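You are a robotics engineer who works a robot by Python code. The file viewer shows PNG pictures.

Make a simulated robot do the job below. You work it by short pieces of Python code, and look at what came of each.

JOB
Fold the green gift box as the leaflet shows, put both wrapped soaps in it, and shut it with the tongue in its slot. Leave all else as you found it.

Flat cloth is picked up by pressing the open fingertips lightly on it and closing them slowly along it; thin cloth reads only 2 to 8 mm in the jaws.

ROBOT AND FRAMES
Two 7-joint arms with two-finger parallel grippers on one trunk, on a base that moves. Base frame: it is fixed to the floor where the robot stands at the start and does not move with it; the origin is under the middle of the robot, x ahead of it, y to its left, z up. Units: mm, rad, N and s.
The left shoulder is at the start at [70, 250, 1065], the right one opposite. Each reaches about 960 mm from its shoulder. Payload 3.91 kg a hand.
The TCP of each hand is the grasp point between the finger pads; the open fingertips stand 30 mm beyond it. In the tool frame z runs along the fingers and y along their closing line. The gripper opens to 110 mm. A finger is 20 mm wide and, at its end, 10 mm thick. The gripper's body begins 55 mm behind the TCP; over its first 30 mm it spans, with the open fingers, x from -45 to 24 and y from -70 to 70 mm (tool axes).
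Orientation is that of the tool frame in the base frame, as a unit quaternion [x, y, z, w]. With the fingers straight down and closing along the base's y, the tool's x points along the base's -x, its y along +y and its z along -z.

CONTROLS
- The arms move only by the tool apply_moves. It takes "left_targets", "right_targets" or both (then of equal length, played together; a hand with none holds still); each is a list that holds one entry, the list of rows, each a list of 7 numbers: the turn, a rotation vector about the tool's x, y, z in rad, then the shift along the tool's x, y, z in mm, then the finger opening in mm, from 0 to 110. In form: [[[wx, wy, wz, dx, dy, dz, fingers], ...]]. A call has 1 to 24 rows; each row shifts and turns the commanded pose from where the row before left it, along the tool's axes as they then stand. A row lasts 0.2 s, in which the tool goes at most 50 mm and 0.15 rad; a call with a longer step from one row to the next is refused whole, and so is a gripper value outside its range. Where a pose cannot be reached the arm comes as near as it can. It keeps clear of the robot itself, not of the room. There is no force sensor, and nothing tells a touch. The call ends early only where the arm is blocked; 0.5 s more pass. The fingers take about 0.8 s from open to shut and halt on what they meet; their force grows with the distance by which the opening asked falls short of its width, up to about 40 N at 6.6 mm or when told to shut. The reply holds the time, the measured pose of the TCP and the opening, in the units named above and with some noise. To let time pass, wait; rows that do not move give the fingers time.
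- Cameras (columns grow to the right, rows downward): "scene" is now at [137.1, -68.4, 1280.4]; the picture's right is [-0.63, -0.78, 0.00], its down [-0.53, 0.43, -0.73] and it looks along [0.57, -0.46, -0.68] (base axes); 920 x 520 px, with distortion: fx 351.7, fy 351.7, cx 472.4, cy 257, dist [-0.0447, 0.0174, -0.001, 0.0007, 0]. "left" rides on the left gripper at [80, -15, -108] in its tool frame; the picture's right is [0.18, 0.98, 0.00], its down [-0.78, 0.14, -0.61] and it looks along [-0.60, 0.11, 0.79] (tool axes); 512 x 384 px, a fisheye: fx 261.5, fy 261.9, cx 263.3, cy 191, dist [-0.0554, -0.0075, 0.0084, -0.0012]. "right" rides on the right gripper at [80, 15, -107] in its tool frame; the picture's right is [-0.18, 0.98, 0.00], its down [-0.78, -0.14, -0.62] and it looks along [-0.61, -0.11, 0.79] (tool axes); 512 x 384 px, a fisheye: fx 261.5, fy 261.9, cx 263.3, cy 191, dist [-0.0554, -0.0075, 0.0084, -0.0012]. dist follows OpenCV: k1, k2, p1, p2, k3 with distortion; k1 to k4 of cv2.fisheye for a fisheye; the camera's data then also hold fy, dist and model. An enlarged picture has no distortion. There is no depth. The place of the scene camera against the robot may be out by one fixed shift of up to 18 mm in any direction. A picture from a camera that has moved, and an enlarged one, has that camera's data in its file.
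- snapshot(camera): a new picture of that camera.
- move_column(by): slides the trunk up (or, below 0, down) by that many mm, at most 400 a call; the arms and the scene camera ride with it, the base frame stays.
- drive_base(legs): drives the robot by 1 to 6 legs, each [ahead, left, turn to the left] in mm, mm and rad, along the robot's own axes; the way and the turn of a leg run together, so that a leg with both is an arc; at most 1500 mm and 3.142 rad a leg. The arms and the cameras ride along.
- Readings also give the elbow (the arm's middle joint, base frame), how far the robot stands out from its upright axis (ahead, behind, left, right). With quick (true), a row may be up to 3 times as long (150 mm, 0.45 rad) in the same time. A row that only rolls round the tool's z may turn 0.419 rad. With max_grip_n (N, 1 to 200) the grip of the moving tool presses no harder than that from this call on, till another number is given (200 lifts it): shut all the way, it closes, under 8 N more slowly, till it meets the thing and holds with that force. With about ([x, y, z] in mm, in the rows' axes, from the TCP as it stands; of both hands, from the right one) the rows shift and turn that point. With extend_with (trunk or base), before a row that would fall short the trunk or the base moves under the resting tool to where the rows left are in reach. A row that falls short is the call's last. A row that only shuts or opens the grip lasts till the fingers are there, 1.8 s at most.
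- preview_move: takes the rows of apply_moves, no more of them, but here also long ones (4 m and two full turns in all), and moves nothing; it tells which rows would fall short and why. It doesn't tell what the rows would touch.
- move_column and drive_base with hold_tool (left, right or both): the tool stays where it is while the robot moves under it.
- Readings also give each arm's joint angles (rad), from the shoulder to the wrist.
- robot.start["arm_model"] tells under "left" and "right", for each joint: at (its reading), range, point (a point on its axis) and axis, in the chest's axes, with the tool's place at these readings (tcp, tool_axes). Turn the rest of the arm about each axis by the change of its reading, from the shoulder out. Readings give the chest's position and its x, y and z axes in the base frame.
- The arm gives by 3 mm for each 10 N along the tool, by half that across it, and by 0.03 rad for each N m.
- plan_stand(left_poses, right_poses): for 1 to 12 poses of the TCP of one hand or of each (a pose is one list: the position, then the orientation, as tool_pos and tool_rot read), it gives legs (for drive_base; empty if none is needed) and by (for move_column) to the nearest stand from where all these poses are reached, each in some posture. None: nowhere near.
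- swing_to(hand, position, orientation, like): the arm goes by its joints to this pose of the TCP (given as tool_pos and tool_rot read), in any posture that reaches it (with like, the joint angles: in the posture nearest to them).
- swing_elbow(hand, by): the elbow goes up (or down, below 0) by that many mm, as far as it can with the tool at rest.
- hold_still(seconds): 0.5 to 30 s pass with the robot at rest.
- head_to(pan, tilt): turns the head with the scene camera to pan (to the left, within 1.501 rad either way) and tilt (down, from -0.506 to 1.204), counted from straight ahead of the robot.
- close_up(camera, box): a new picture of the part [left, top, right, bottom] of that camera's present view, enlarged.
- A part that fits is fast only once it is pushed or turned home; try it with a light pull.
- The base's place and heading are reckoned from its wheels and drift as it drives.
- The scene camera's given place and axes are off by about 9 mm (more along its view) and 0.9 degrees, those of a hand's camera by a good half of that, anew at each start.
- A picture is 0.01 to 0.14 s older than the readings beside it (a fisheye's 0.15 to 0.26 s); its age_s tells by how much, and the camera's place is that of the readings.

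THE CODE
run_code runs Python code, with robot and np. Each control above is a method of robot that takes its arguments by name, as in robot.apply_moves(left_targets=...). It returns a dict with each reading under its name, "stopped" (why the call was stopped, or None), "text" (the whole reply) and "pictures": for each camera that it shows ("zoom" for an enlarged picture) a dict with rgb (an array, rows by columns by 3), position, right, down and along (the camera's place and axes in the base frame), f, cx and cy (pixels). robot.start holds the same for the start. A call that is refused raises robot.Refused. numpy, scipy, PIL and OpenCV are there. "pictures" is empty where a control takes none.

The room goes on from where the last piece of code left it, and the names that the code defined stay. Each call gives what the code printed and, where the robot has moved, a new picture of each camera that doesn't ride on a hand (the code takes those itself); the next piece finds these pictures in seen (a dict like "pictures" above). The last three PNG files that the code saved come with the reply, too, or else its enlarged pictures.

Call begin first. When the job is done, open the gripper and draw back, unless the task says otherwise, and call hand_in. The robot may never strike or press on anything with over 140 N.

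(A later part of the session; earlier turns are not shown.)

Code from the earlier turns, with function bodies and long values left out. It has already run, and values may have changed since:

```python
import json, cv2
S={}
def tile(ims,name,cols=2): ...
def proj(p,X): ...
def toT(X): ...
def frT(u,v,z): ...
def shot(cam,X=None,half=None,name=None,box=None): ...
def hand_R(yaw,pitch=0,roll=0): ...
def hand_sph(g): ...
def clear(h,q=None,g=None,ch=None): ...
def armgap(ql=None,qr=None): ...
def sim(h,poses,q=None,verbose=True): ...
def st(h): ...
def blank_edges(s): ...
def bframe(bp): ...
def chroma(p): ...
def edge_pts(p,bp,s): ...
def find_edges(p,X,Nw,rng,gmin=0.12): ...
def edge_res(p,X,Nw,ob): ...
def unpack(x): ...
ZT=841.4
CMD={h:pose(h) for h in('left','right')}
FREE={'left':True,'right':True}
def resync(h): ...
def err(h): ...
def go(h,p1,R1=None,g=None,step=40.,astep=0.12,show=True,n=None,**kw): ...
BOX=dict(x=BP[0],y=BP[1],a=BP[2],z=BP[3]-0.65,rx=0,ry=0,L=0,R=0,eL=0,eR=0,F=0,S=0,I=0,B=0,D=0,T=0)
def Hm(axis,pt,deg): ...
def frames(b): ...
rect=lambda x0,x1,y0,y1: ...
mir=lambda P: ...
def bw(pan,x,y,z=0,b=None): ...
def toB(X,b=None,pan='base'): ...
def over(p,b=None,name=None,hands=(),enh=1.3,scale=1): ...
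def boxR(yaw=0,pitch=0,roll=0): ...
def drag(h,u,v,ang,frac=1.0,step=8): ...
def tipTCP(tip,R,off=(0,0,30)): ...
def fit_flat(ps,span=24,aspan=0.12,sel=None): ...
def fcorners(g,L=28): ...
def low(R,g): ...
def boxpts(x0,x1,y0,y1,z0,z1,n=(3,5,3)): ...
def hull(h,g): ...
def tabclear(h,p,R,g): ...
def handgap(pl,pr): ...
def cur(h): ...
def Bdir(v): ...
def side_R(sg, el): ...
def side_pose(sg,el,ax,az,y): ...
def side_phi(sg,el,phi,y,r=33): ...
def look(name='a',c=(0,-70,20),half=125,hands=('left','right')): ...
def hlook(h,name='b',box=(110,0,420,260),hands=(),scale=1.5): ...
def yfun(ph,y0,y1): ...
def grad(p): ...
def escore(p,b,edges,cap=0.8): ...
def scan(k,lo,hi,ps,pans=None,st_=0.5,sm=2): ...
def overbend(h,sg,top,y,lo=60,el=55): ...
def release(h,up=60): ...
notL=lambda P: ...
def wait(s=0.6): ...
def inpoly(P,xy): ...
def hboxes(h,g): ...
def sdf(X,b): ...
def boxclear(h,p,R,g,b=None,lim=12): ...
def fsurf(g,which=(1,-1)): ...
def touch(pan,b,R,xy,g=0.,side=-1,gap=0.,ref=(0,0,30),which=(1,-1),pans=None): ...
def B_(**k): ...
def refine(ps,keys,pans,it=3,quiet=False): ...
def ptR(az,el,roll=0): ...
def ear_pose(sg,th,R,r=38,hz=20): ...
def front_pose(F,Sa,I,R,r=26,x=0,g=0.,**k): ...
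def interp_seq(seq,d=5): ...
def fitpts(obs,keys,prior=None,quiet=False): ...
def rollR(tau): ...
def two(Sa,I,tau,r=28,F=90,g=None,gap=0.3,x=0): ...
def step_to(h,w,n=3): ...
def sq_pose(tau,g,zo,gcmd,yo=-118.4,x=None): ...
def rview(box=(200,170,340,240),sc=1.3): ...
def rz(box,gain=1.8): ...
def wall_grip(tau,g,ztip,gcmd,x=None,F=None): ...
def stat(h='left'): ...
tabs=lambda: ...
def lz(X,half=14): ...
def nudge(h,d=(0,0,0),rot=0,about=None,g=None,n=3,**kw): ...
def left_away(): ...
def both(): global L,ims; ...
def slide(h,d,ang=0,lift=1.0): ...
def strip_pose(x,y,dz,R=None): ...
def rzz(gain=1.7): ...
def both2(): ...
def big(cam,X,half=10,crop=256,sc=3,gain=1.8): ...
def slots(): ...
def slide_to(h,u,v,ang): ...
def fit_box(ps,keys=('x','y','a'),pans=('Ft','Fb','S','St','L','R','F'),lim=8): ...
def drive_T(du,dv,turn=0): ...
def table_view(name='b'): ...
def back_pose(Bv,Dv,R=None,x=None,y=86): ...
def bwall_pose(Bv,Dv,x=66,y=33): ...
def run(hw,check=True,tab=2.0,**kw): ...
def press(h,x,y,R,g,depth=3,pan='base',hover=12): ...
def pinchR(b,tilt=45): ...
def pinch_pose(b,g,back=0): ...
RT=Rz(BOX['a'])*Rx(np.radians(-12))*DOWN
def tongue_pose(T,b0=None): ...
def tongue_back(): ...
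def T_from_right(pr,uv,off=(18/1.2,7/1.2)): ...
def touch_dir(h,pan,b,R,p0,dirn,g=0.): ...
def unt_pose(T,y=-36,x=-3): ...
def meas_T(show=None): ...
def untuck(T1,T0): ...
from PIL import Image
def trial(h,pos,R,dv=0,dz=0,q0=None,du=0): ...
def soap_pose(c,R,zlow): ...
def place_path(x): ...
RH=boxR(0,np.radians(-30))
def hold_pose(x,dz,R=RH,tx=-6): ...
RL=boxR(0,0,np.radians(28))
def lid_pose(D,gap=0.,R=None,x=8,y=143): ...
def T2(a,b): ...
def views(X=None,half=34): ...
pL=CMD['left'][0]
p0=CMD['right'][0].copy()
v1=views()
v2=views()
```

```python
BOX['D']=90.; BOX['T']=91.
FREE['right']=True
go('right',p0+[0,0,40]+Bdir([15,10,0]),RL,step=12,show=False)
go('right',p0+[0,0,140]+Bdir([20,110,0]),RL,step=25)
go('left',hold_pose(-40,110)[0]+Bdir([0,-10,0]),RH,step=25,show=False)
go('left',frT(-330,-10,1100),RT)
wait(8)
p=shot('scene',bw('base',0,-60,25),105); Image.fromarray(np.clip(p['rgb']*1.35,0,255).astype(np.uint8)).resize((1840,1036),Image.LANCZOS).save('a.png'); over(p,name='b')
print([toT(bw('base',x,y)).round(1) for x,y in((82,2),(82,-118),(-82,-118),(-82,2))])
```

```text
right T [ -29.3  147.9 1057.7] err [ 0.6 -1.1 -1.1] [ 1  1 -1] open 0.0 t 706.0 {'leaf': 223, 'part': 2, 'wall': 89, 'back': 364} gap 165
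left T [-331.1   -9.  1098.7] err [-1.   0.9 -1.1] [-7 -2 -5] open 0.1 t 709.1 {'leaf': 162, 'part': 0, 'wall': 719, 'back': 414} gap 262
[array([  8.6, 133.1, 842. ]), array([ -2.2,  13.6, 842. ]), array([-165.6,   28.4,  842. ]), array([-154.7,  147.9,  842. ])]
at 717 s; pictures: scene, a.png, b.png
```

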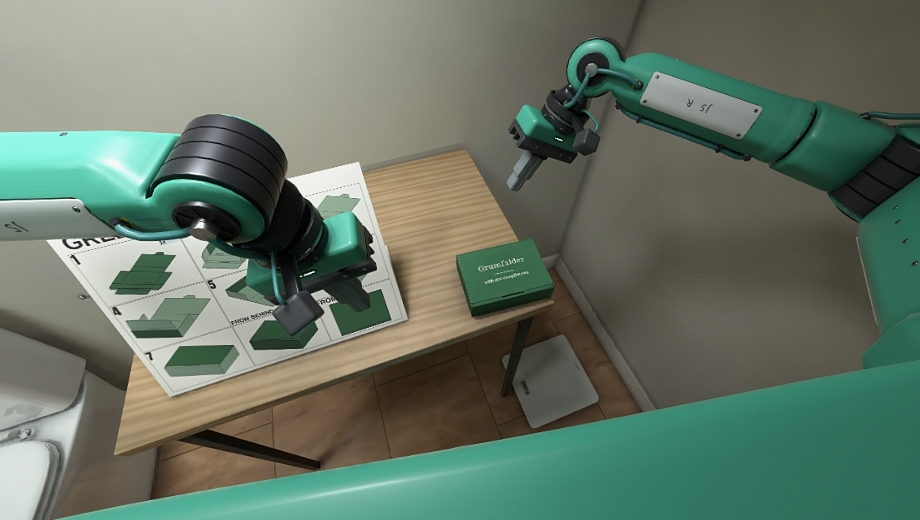

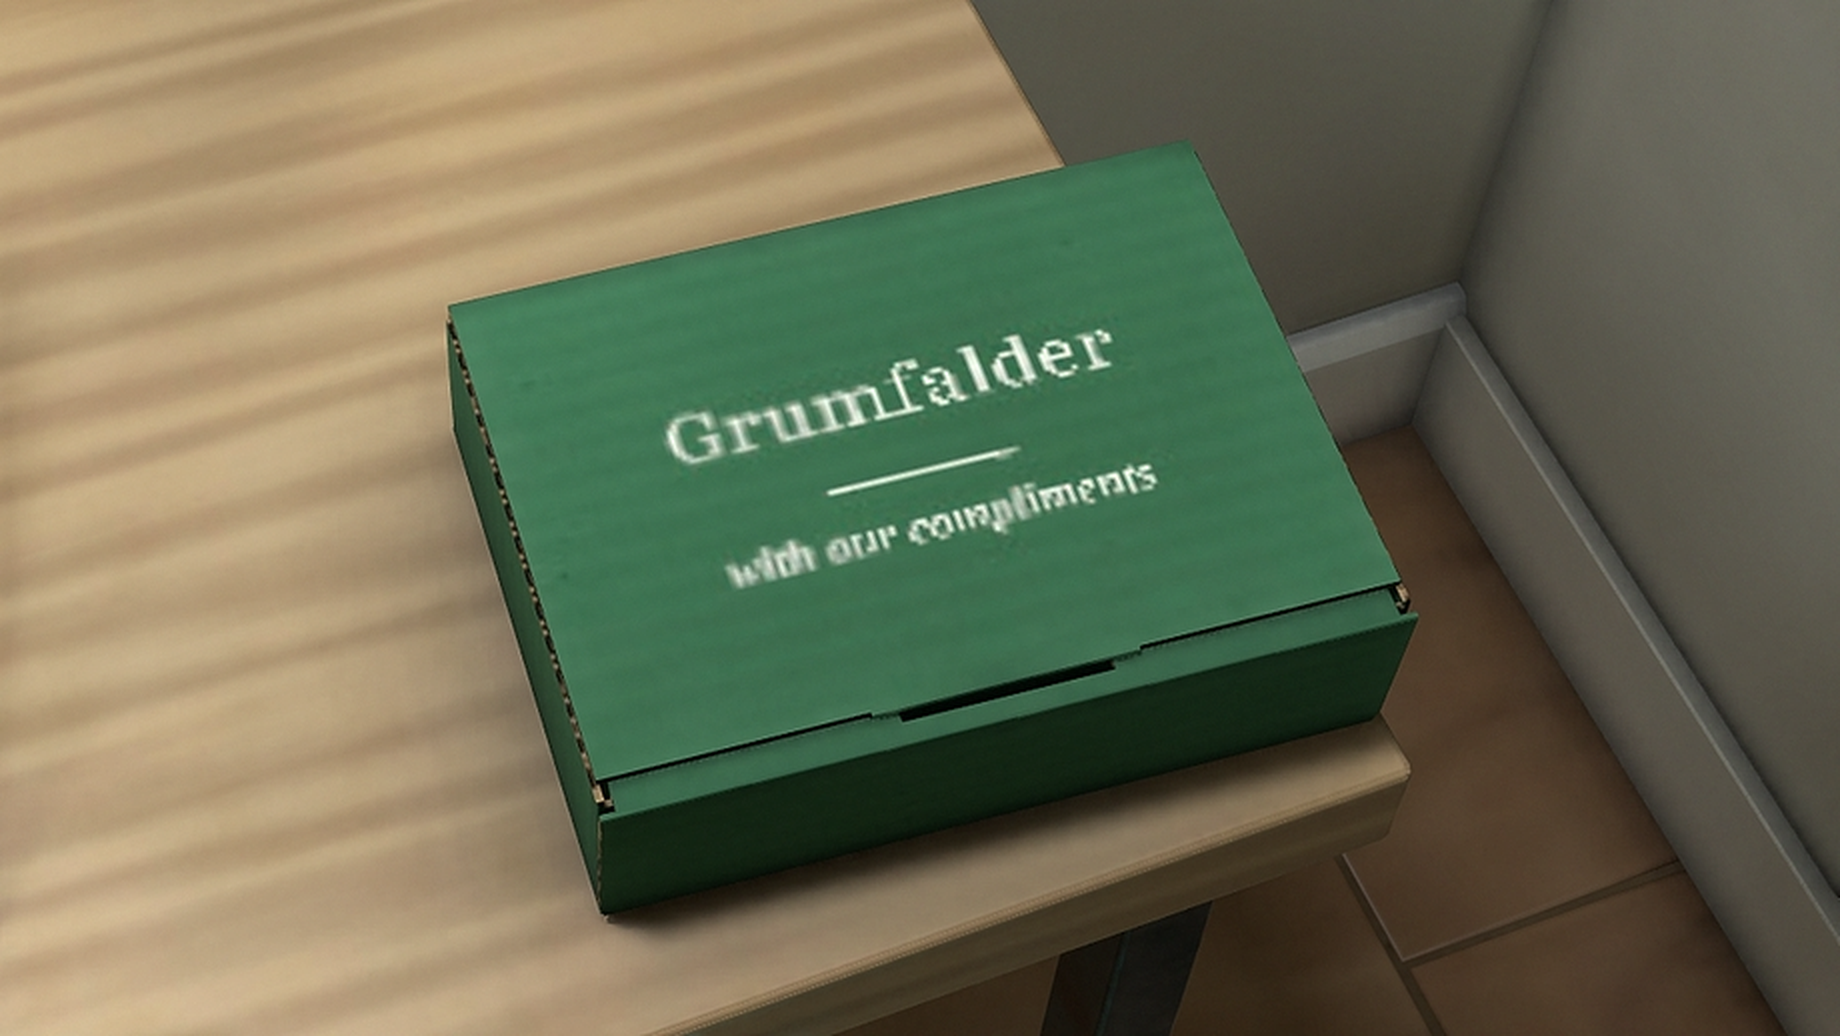

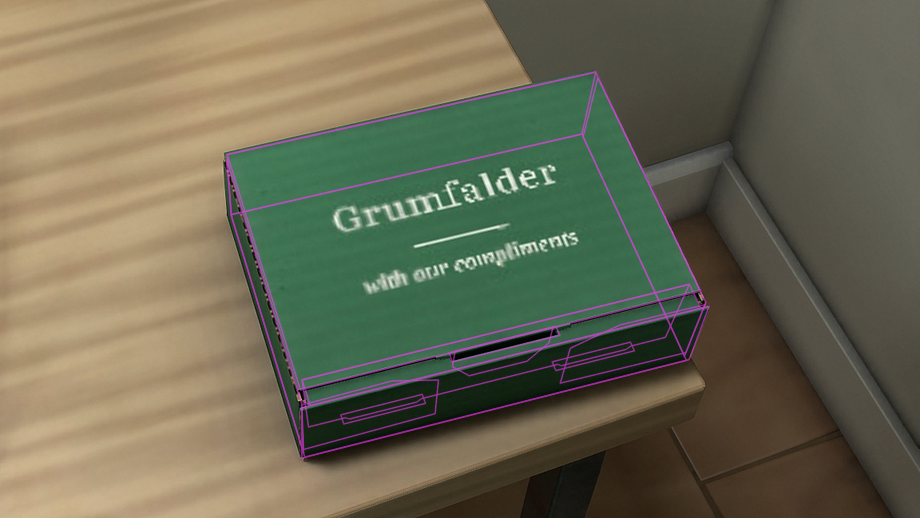

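```python
fit_box([p])
RS=boxR(0,0,np.radians(14))
def side_push(dx,zl=8):
    c=bw('base',81.5+dx,-61,0); X=RS.apply(fcorners(0)); 
    lead=(X@Bdir([1,0,0])).min(); q=c-Bdir([1,0,0])*lead; q[2]=ZT+zl-low(RS,0); return q
for dx in(14,0): print(toB(side_push(dx)).round(1),boxclear('right',side_push(dx),RS,0))
sim('right',[(side_push(16,90),RS),(side_push(16),RS),(side_push(-38),RS)])
```

```text
refine {'x': -0.8, 'y': 0.0, 'a': 0.0} T [-73.1 137.7 842. ] ang -0.09 {'L': 89.0, 'R': 89.0, 'eL': 90.6, 'eR': 90.1, 'F': 90.0, 'S': 92.0, 'I': 88.0, 'B': 90.0, 'D': 90.0, 'T': 91.0}
[112.5 -61.   38.9] []
[ 98.5 -61.   38.9] ['base:f+ 11.4', 'R:f+ 0.0', 'D:F+ 3.3']
right [ 35.34  66.62 962.93] {'leaf': 246, 'wall': 57, 'back': 390, 'gap': 269} ikerr 0.0 q [ 1.2   1.   -1.44  1.96 -1.65  1.29 -2.33]
right [ 35.34  66.62 880.93] {'leaf': 270, 'wall': 62, 'back': 441, 'gap': 313} ikerr 0.0 q [ 1.09  0.96 -1.5   1.87 -1.75  1.16 -2.37]
right [-18.44  71.5  880.93] {'leaf': 217, 'wall': 87, 'back': 436, 'gap': 274} ikerr 0.0 q [ 1.09  0.86 -1.51  1.89 -1.81  1.18 -2.24]
at 717 s; pictures: none, as the robot has not moved
```

```python
go('right',side_push(16,110),RS,step=25)
go('right',side_push(16,10),RS,step=15); wait(0.5); stat('right')
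FREE['right']=False
go('right',side_push(-35,10),RS,step=3.5); wait(0.5); stat('right')
go('right',side_push(-20,12),RS,step=6,show=False)
FREE['right']=True
go('right',side_push(-10,130),RS,step=20); wait(0.6)
d=Bdir([-35,0,0]); BOX['x']+=d[0]; BOX['y']+=d[1]
p=shot('scene',bw('base',0,-60,25),125); over(p,name='a')
```

```text
right T [ 34.7  67.2 982.7] err [-0.6  0.5 -0.2] [ 3 -6  2] open 0.0 t 718.7 {'leaf': 285, 'part': 2, 'wall': 55, 'back': 446} gap 291
right T [ 34.1  66.8 882.1] err [-1.1  0.2 -0.7] [ 3 -4  3] open 0.0 t 720.5 {'leaf': 269, 'part': 2, 'wall': 66, 'back': 444} gap 319
open 0.0 err [-1.2 -0.2 -0.4] [ 3. -4.  3.] t 721.0
right T [-14.7  70.3 882.7] err [ 0.8 -0.9 -0.2] [ 3 -5  3] open 0.0 t 724.6 {'leaf': 220, 'part': 2, 'wall': 84, 'back': 441} gap 274
open 0.0 err [ 0.8 -0.9 -0.2] [ 3. -5.  3.] t 725.1
right T [  11.3   68.9 1003.3] err [ 1.6 -0.1  0.3] [ 3 -4  3] open 0.0 t 727.7 {'leaf': 265, 'part': 2, 'wall': 63, 'back': 443} gap 264
at 728 s; pictures: scene, a.png
```

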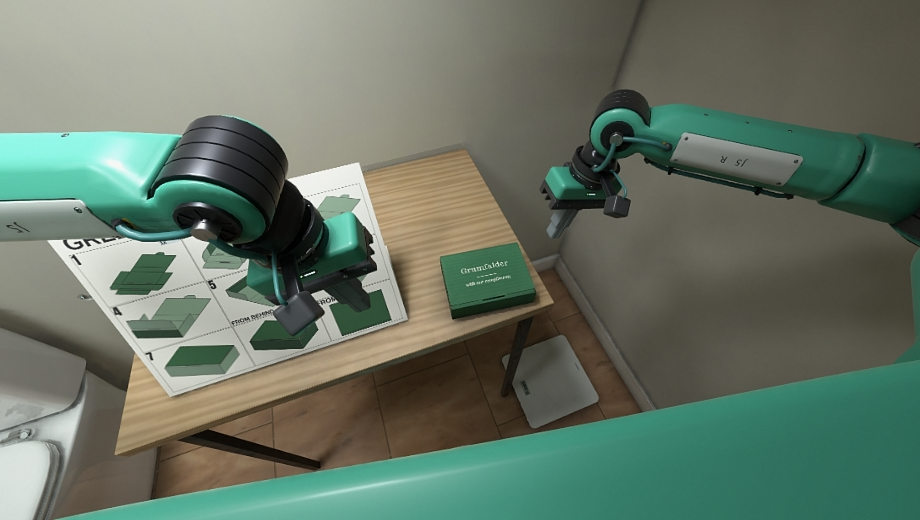

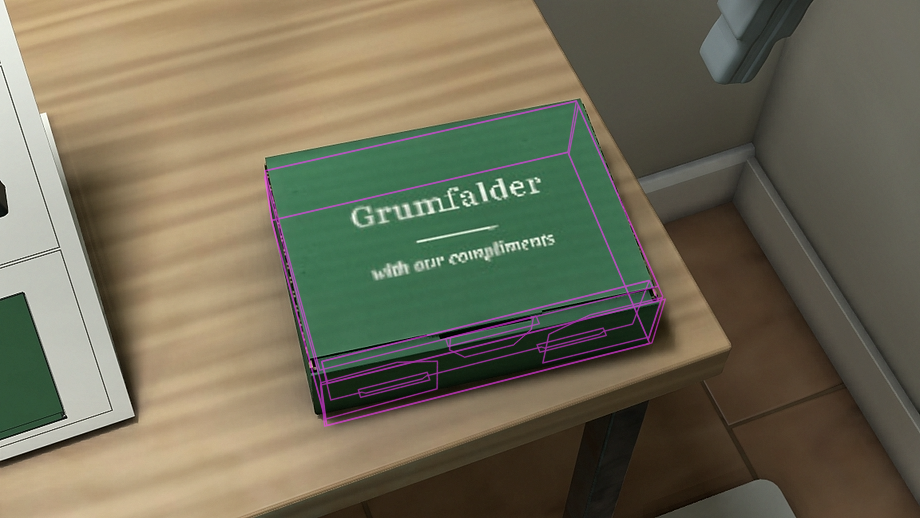

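```python
d=Bdir([0,3,0]); BOX['x']+=d[0]; BOX['y']+=d[1]; BOX['a']-=0.03
refine([p],['x','y','a'],['Ft','Fb','S','St','L','R','F','D']); over(p,name='a')
print([toT(bw('base',x,y)).round(1) for x,y in((82,2),(82,-118),(-82,-118),(-82,2))])
X=bw('base',0,-58,25)
en=lambda q,s=800:cv2.resize((255*(np.clip(q['rgb']*1.3,0,255)/255)**0.8).astype(np.uint8),(s,s),interpolation=cv2.INTER_CUBIC)
go('right',frT(20,30,960),boxR(0.5,np.radians(-12)),step=25,g=60); wait(0.7)
i1=en(shot('right',X,115))
go('left',frT(-230,-5,975),hand_R(-0.6,np.radians(-18)),step=25,g=60); wait(0.7)
i2=en(shot('left',X,115))
tile([i1[::-1,::-1],i2[::-1,::-1]],'b')
```

```text
refine {'x': -1.096, 'y': -2.363, 'a': -0.015} T [-105.3  143.1  842. ] ang -0.135 {'L': 89.0, 'R': 89.0, 'eL': 90.6, 'eR': 90.1, 'F': 90.0, 'S': 92.0, 'I': 88.0, 'B': 90.0, 'D': 90.0, 'T': 91.0}
[array([-23.7, 134. , 842. ]), array([-39.9,  15.1, 842. ]), array([-202.4,   37.2,  842. ]), array([-186.2,  156.1,  842. ])]
right T [ 20.   30.5 959. ] err [-0.   0.4 -0.9] [ 2  3 -1] open 60.0 t 729.9 {'leaf': 266, 'part': 2, 'wall': 52, 'back': 497} gap 264
left T [-230.5   -6.1  973.9] err [-0.5 -1.  -1. ] [-3 -4 -3] open 60.0 t 732.5 {'leaf': 88, 'part': 0, 'wall': 620, 'back': 367} gap 148
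at 733 s; pictures: scene, a.png, b.png
```

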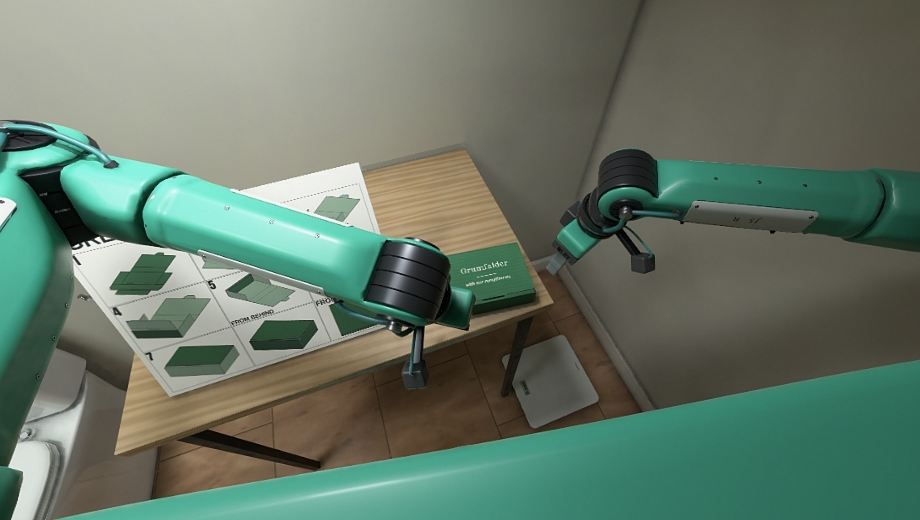

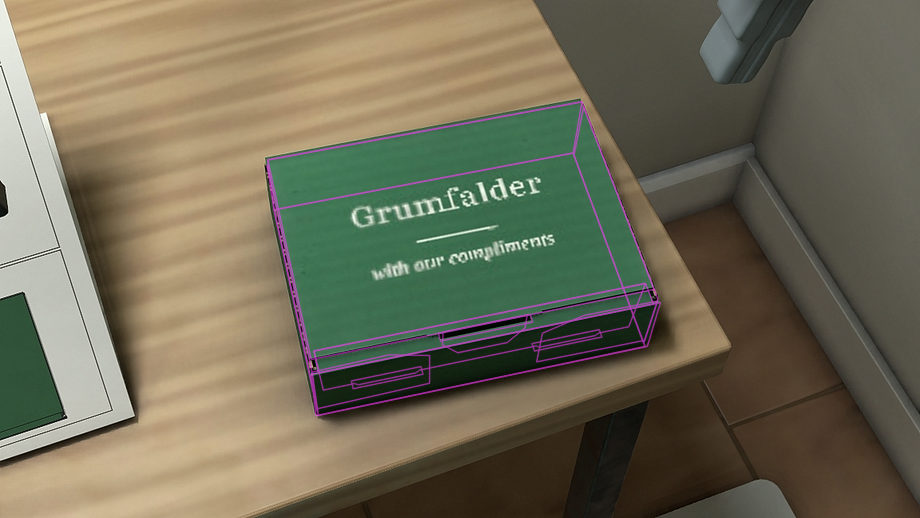

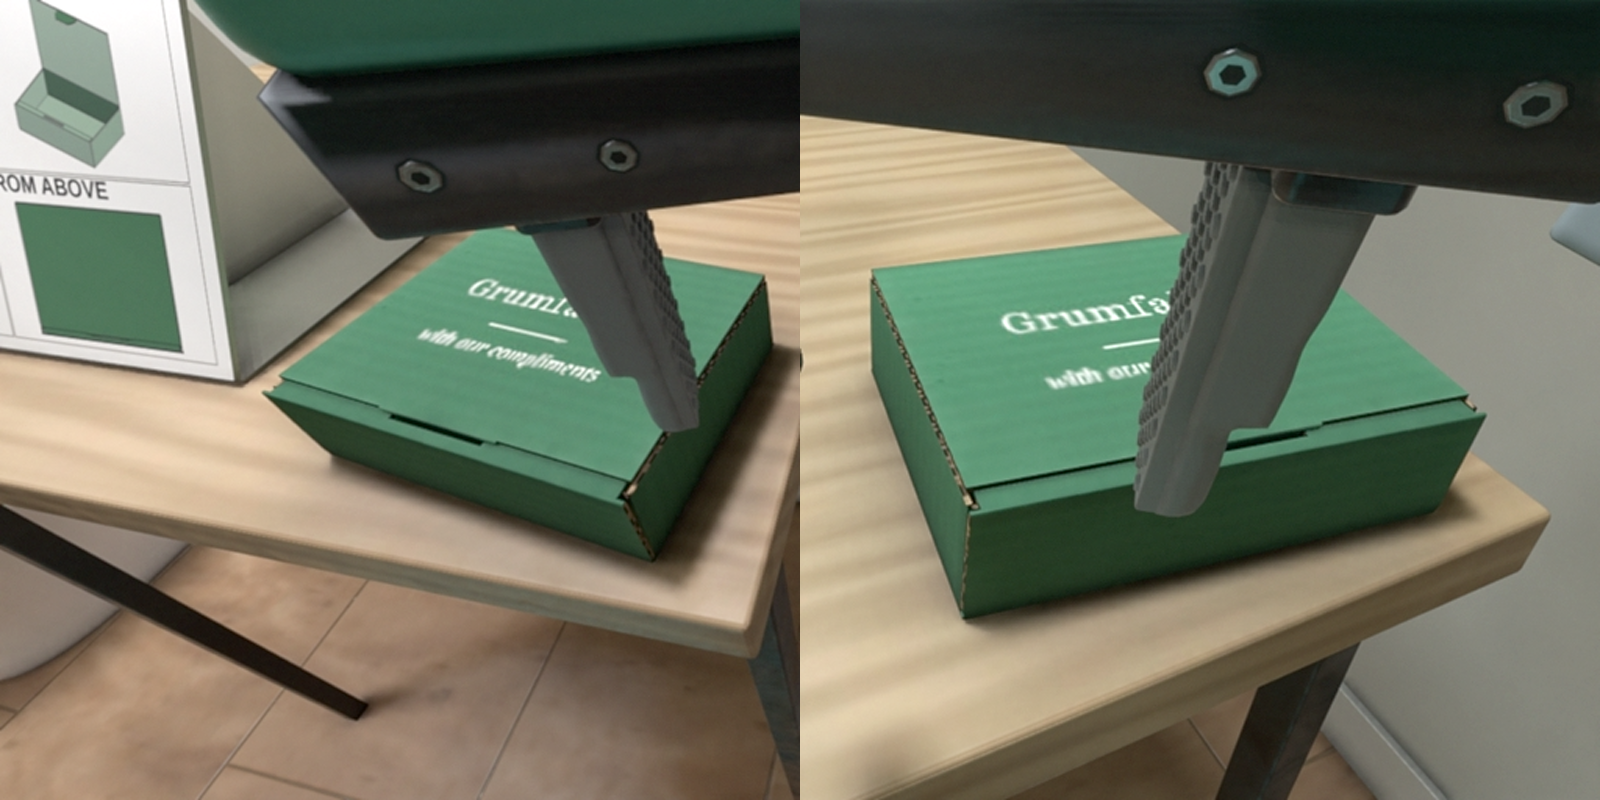

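```python
go('left',frT(-330,-10,1100),RT,step=30,g=100,show=False)
go('left',frT(-450,50,1190),RT)
go('right',frT(0,70,1080),boxR(0.3,0),step=30,g=100,show=False)
go('right',frT(-10,130,1190),boxR(0.2,0),step=30)
wait(15)
p=shot('scene',bw('base',0,-60,25),105); Image.fromarray(np.clip(p['rgb']*1.35,0,255).astype(np.uint8)).resize((1840,1036),Image.LANCZOS).save('a.png')
q=shot('scene'); im=q['rgb'].copy()
for uv in proj(q,[frT(-703,66,ZT),frT(-280,66,ZT),frT(-280,222,1110),frT(-703,222,1110)]): cv2.circle(im,tuple(int(round(x)) for x in uv),4,(255,0,0),1)
Image.fromarray(im).resize((1840,1040),Image.LANCZOS).save('b.png'); print(S['left_opening'],S['right_opening'])
```

```text
left T [-450.8   50.9 1188.9] err [-0.7  0.8 -1. ] [-2 -2  0] open 100.2 t 737.0 {'leaf': 160, 'part': 2, 'wall': 819, 'back': 458} gap 364
right T [ -10.2  129.5 1188. ] err [-0.2 -0.5 -1.8] [-4  0  6] open 99.7 t 740.5 {'leaf': 229, 'part': 2, 'wall': 116, 'back': 380} gap 312
100.2 99.7
at 756 s; pictures: scene, a.png, b.png
```

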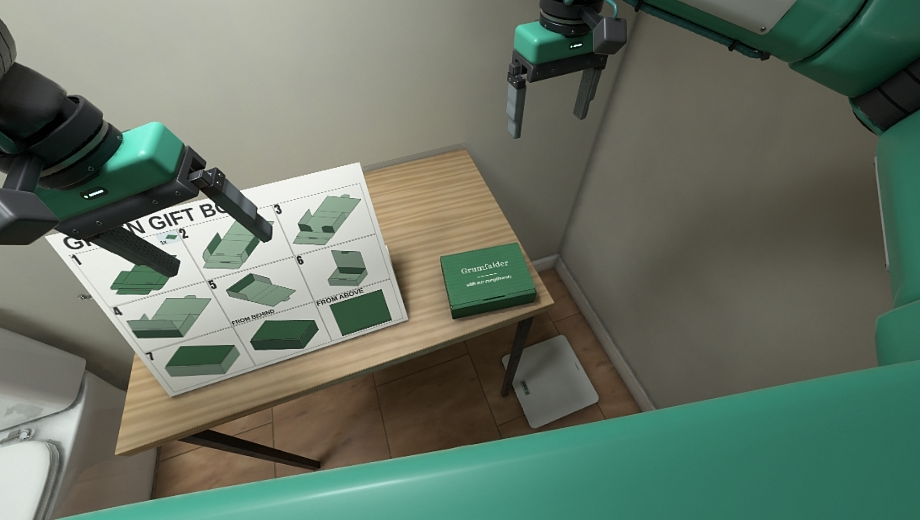

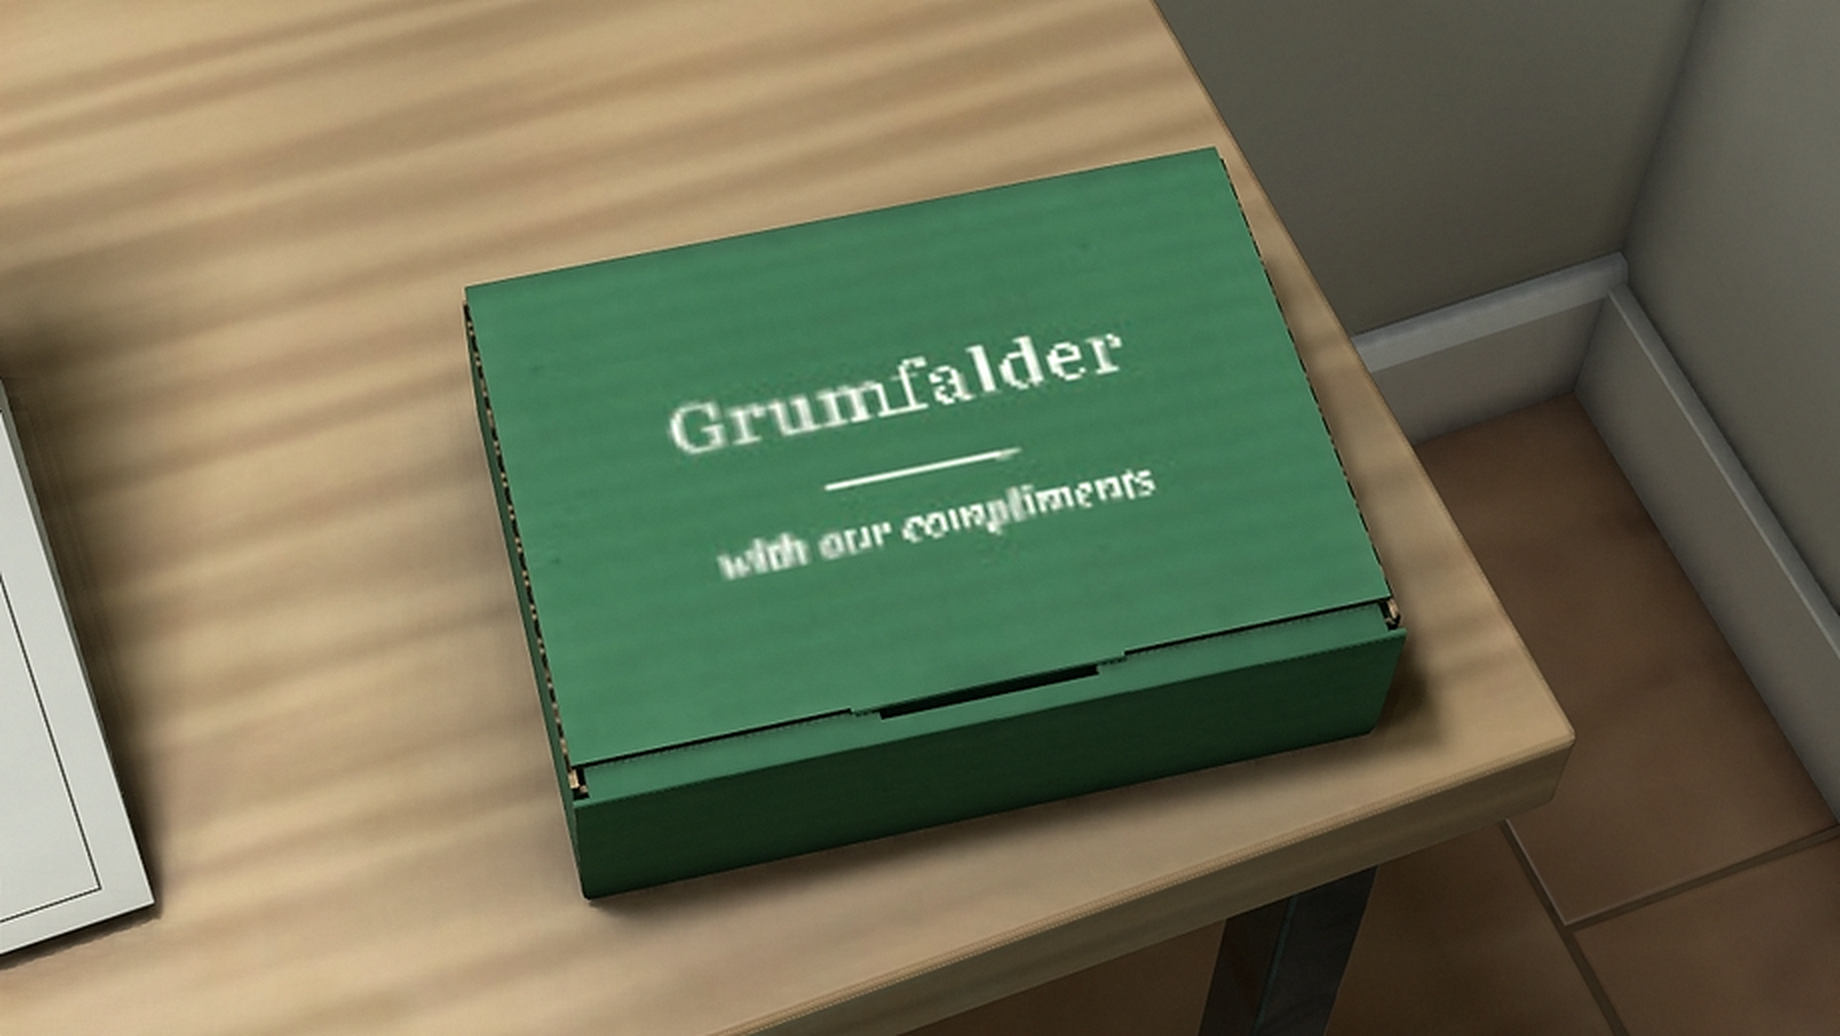

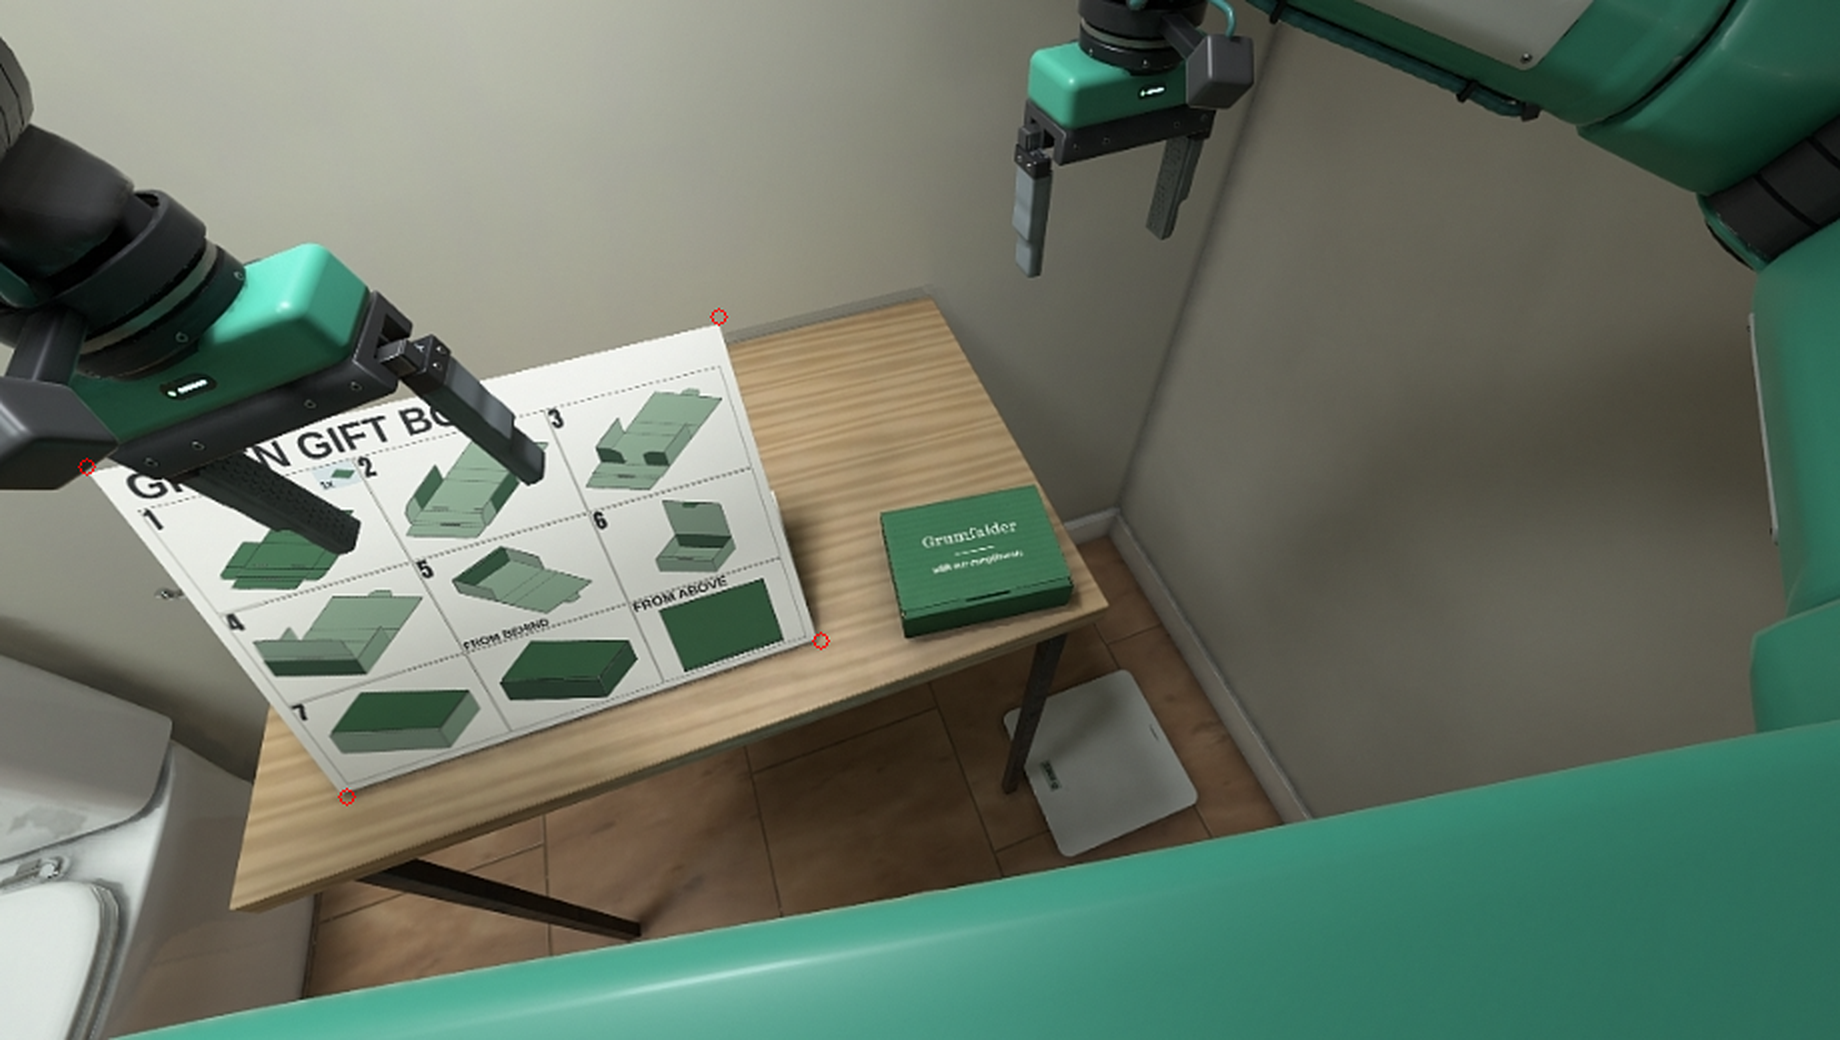

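Request:
hand_in()

```text
Handed in.
```

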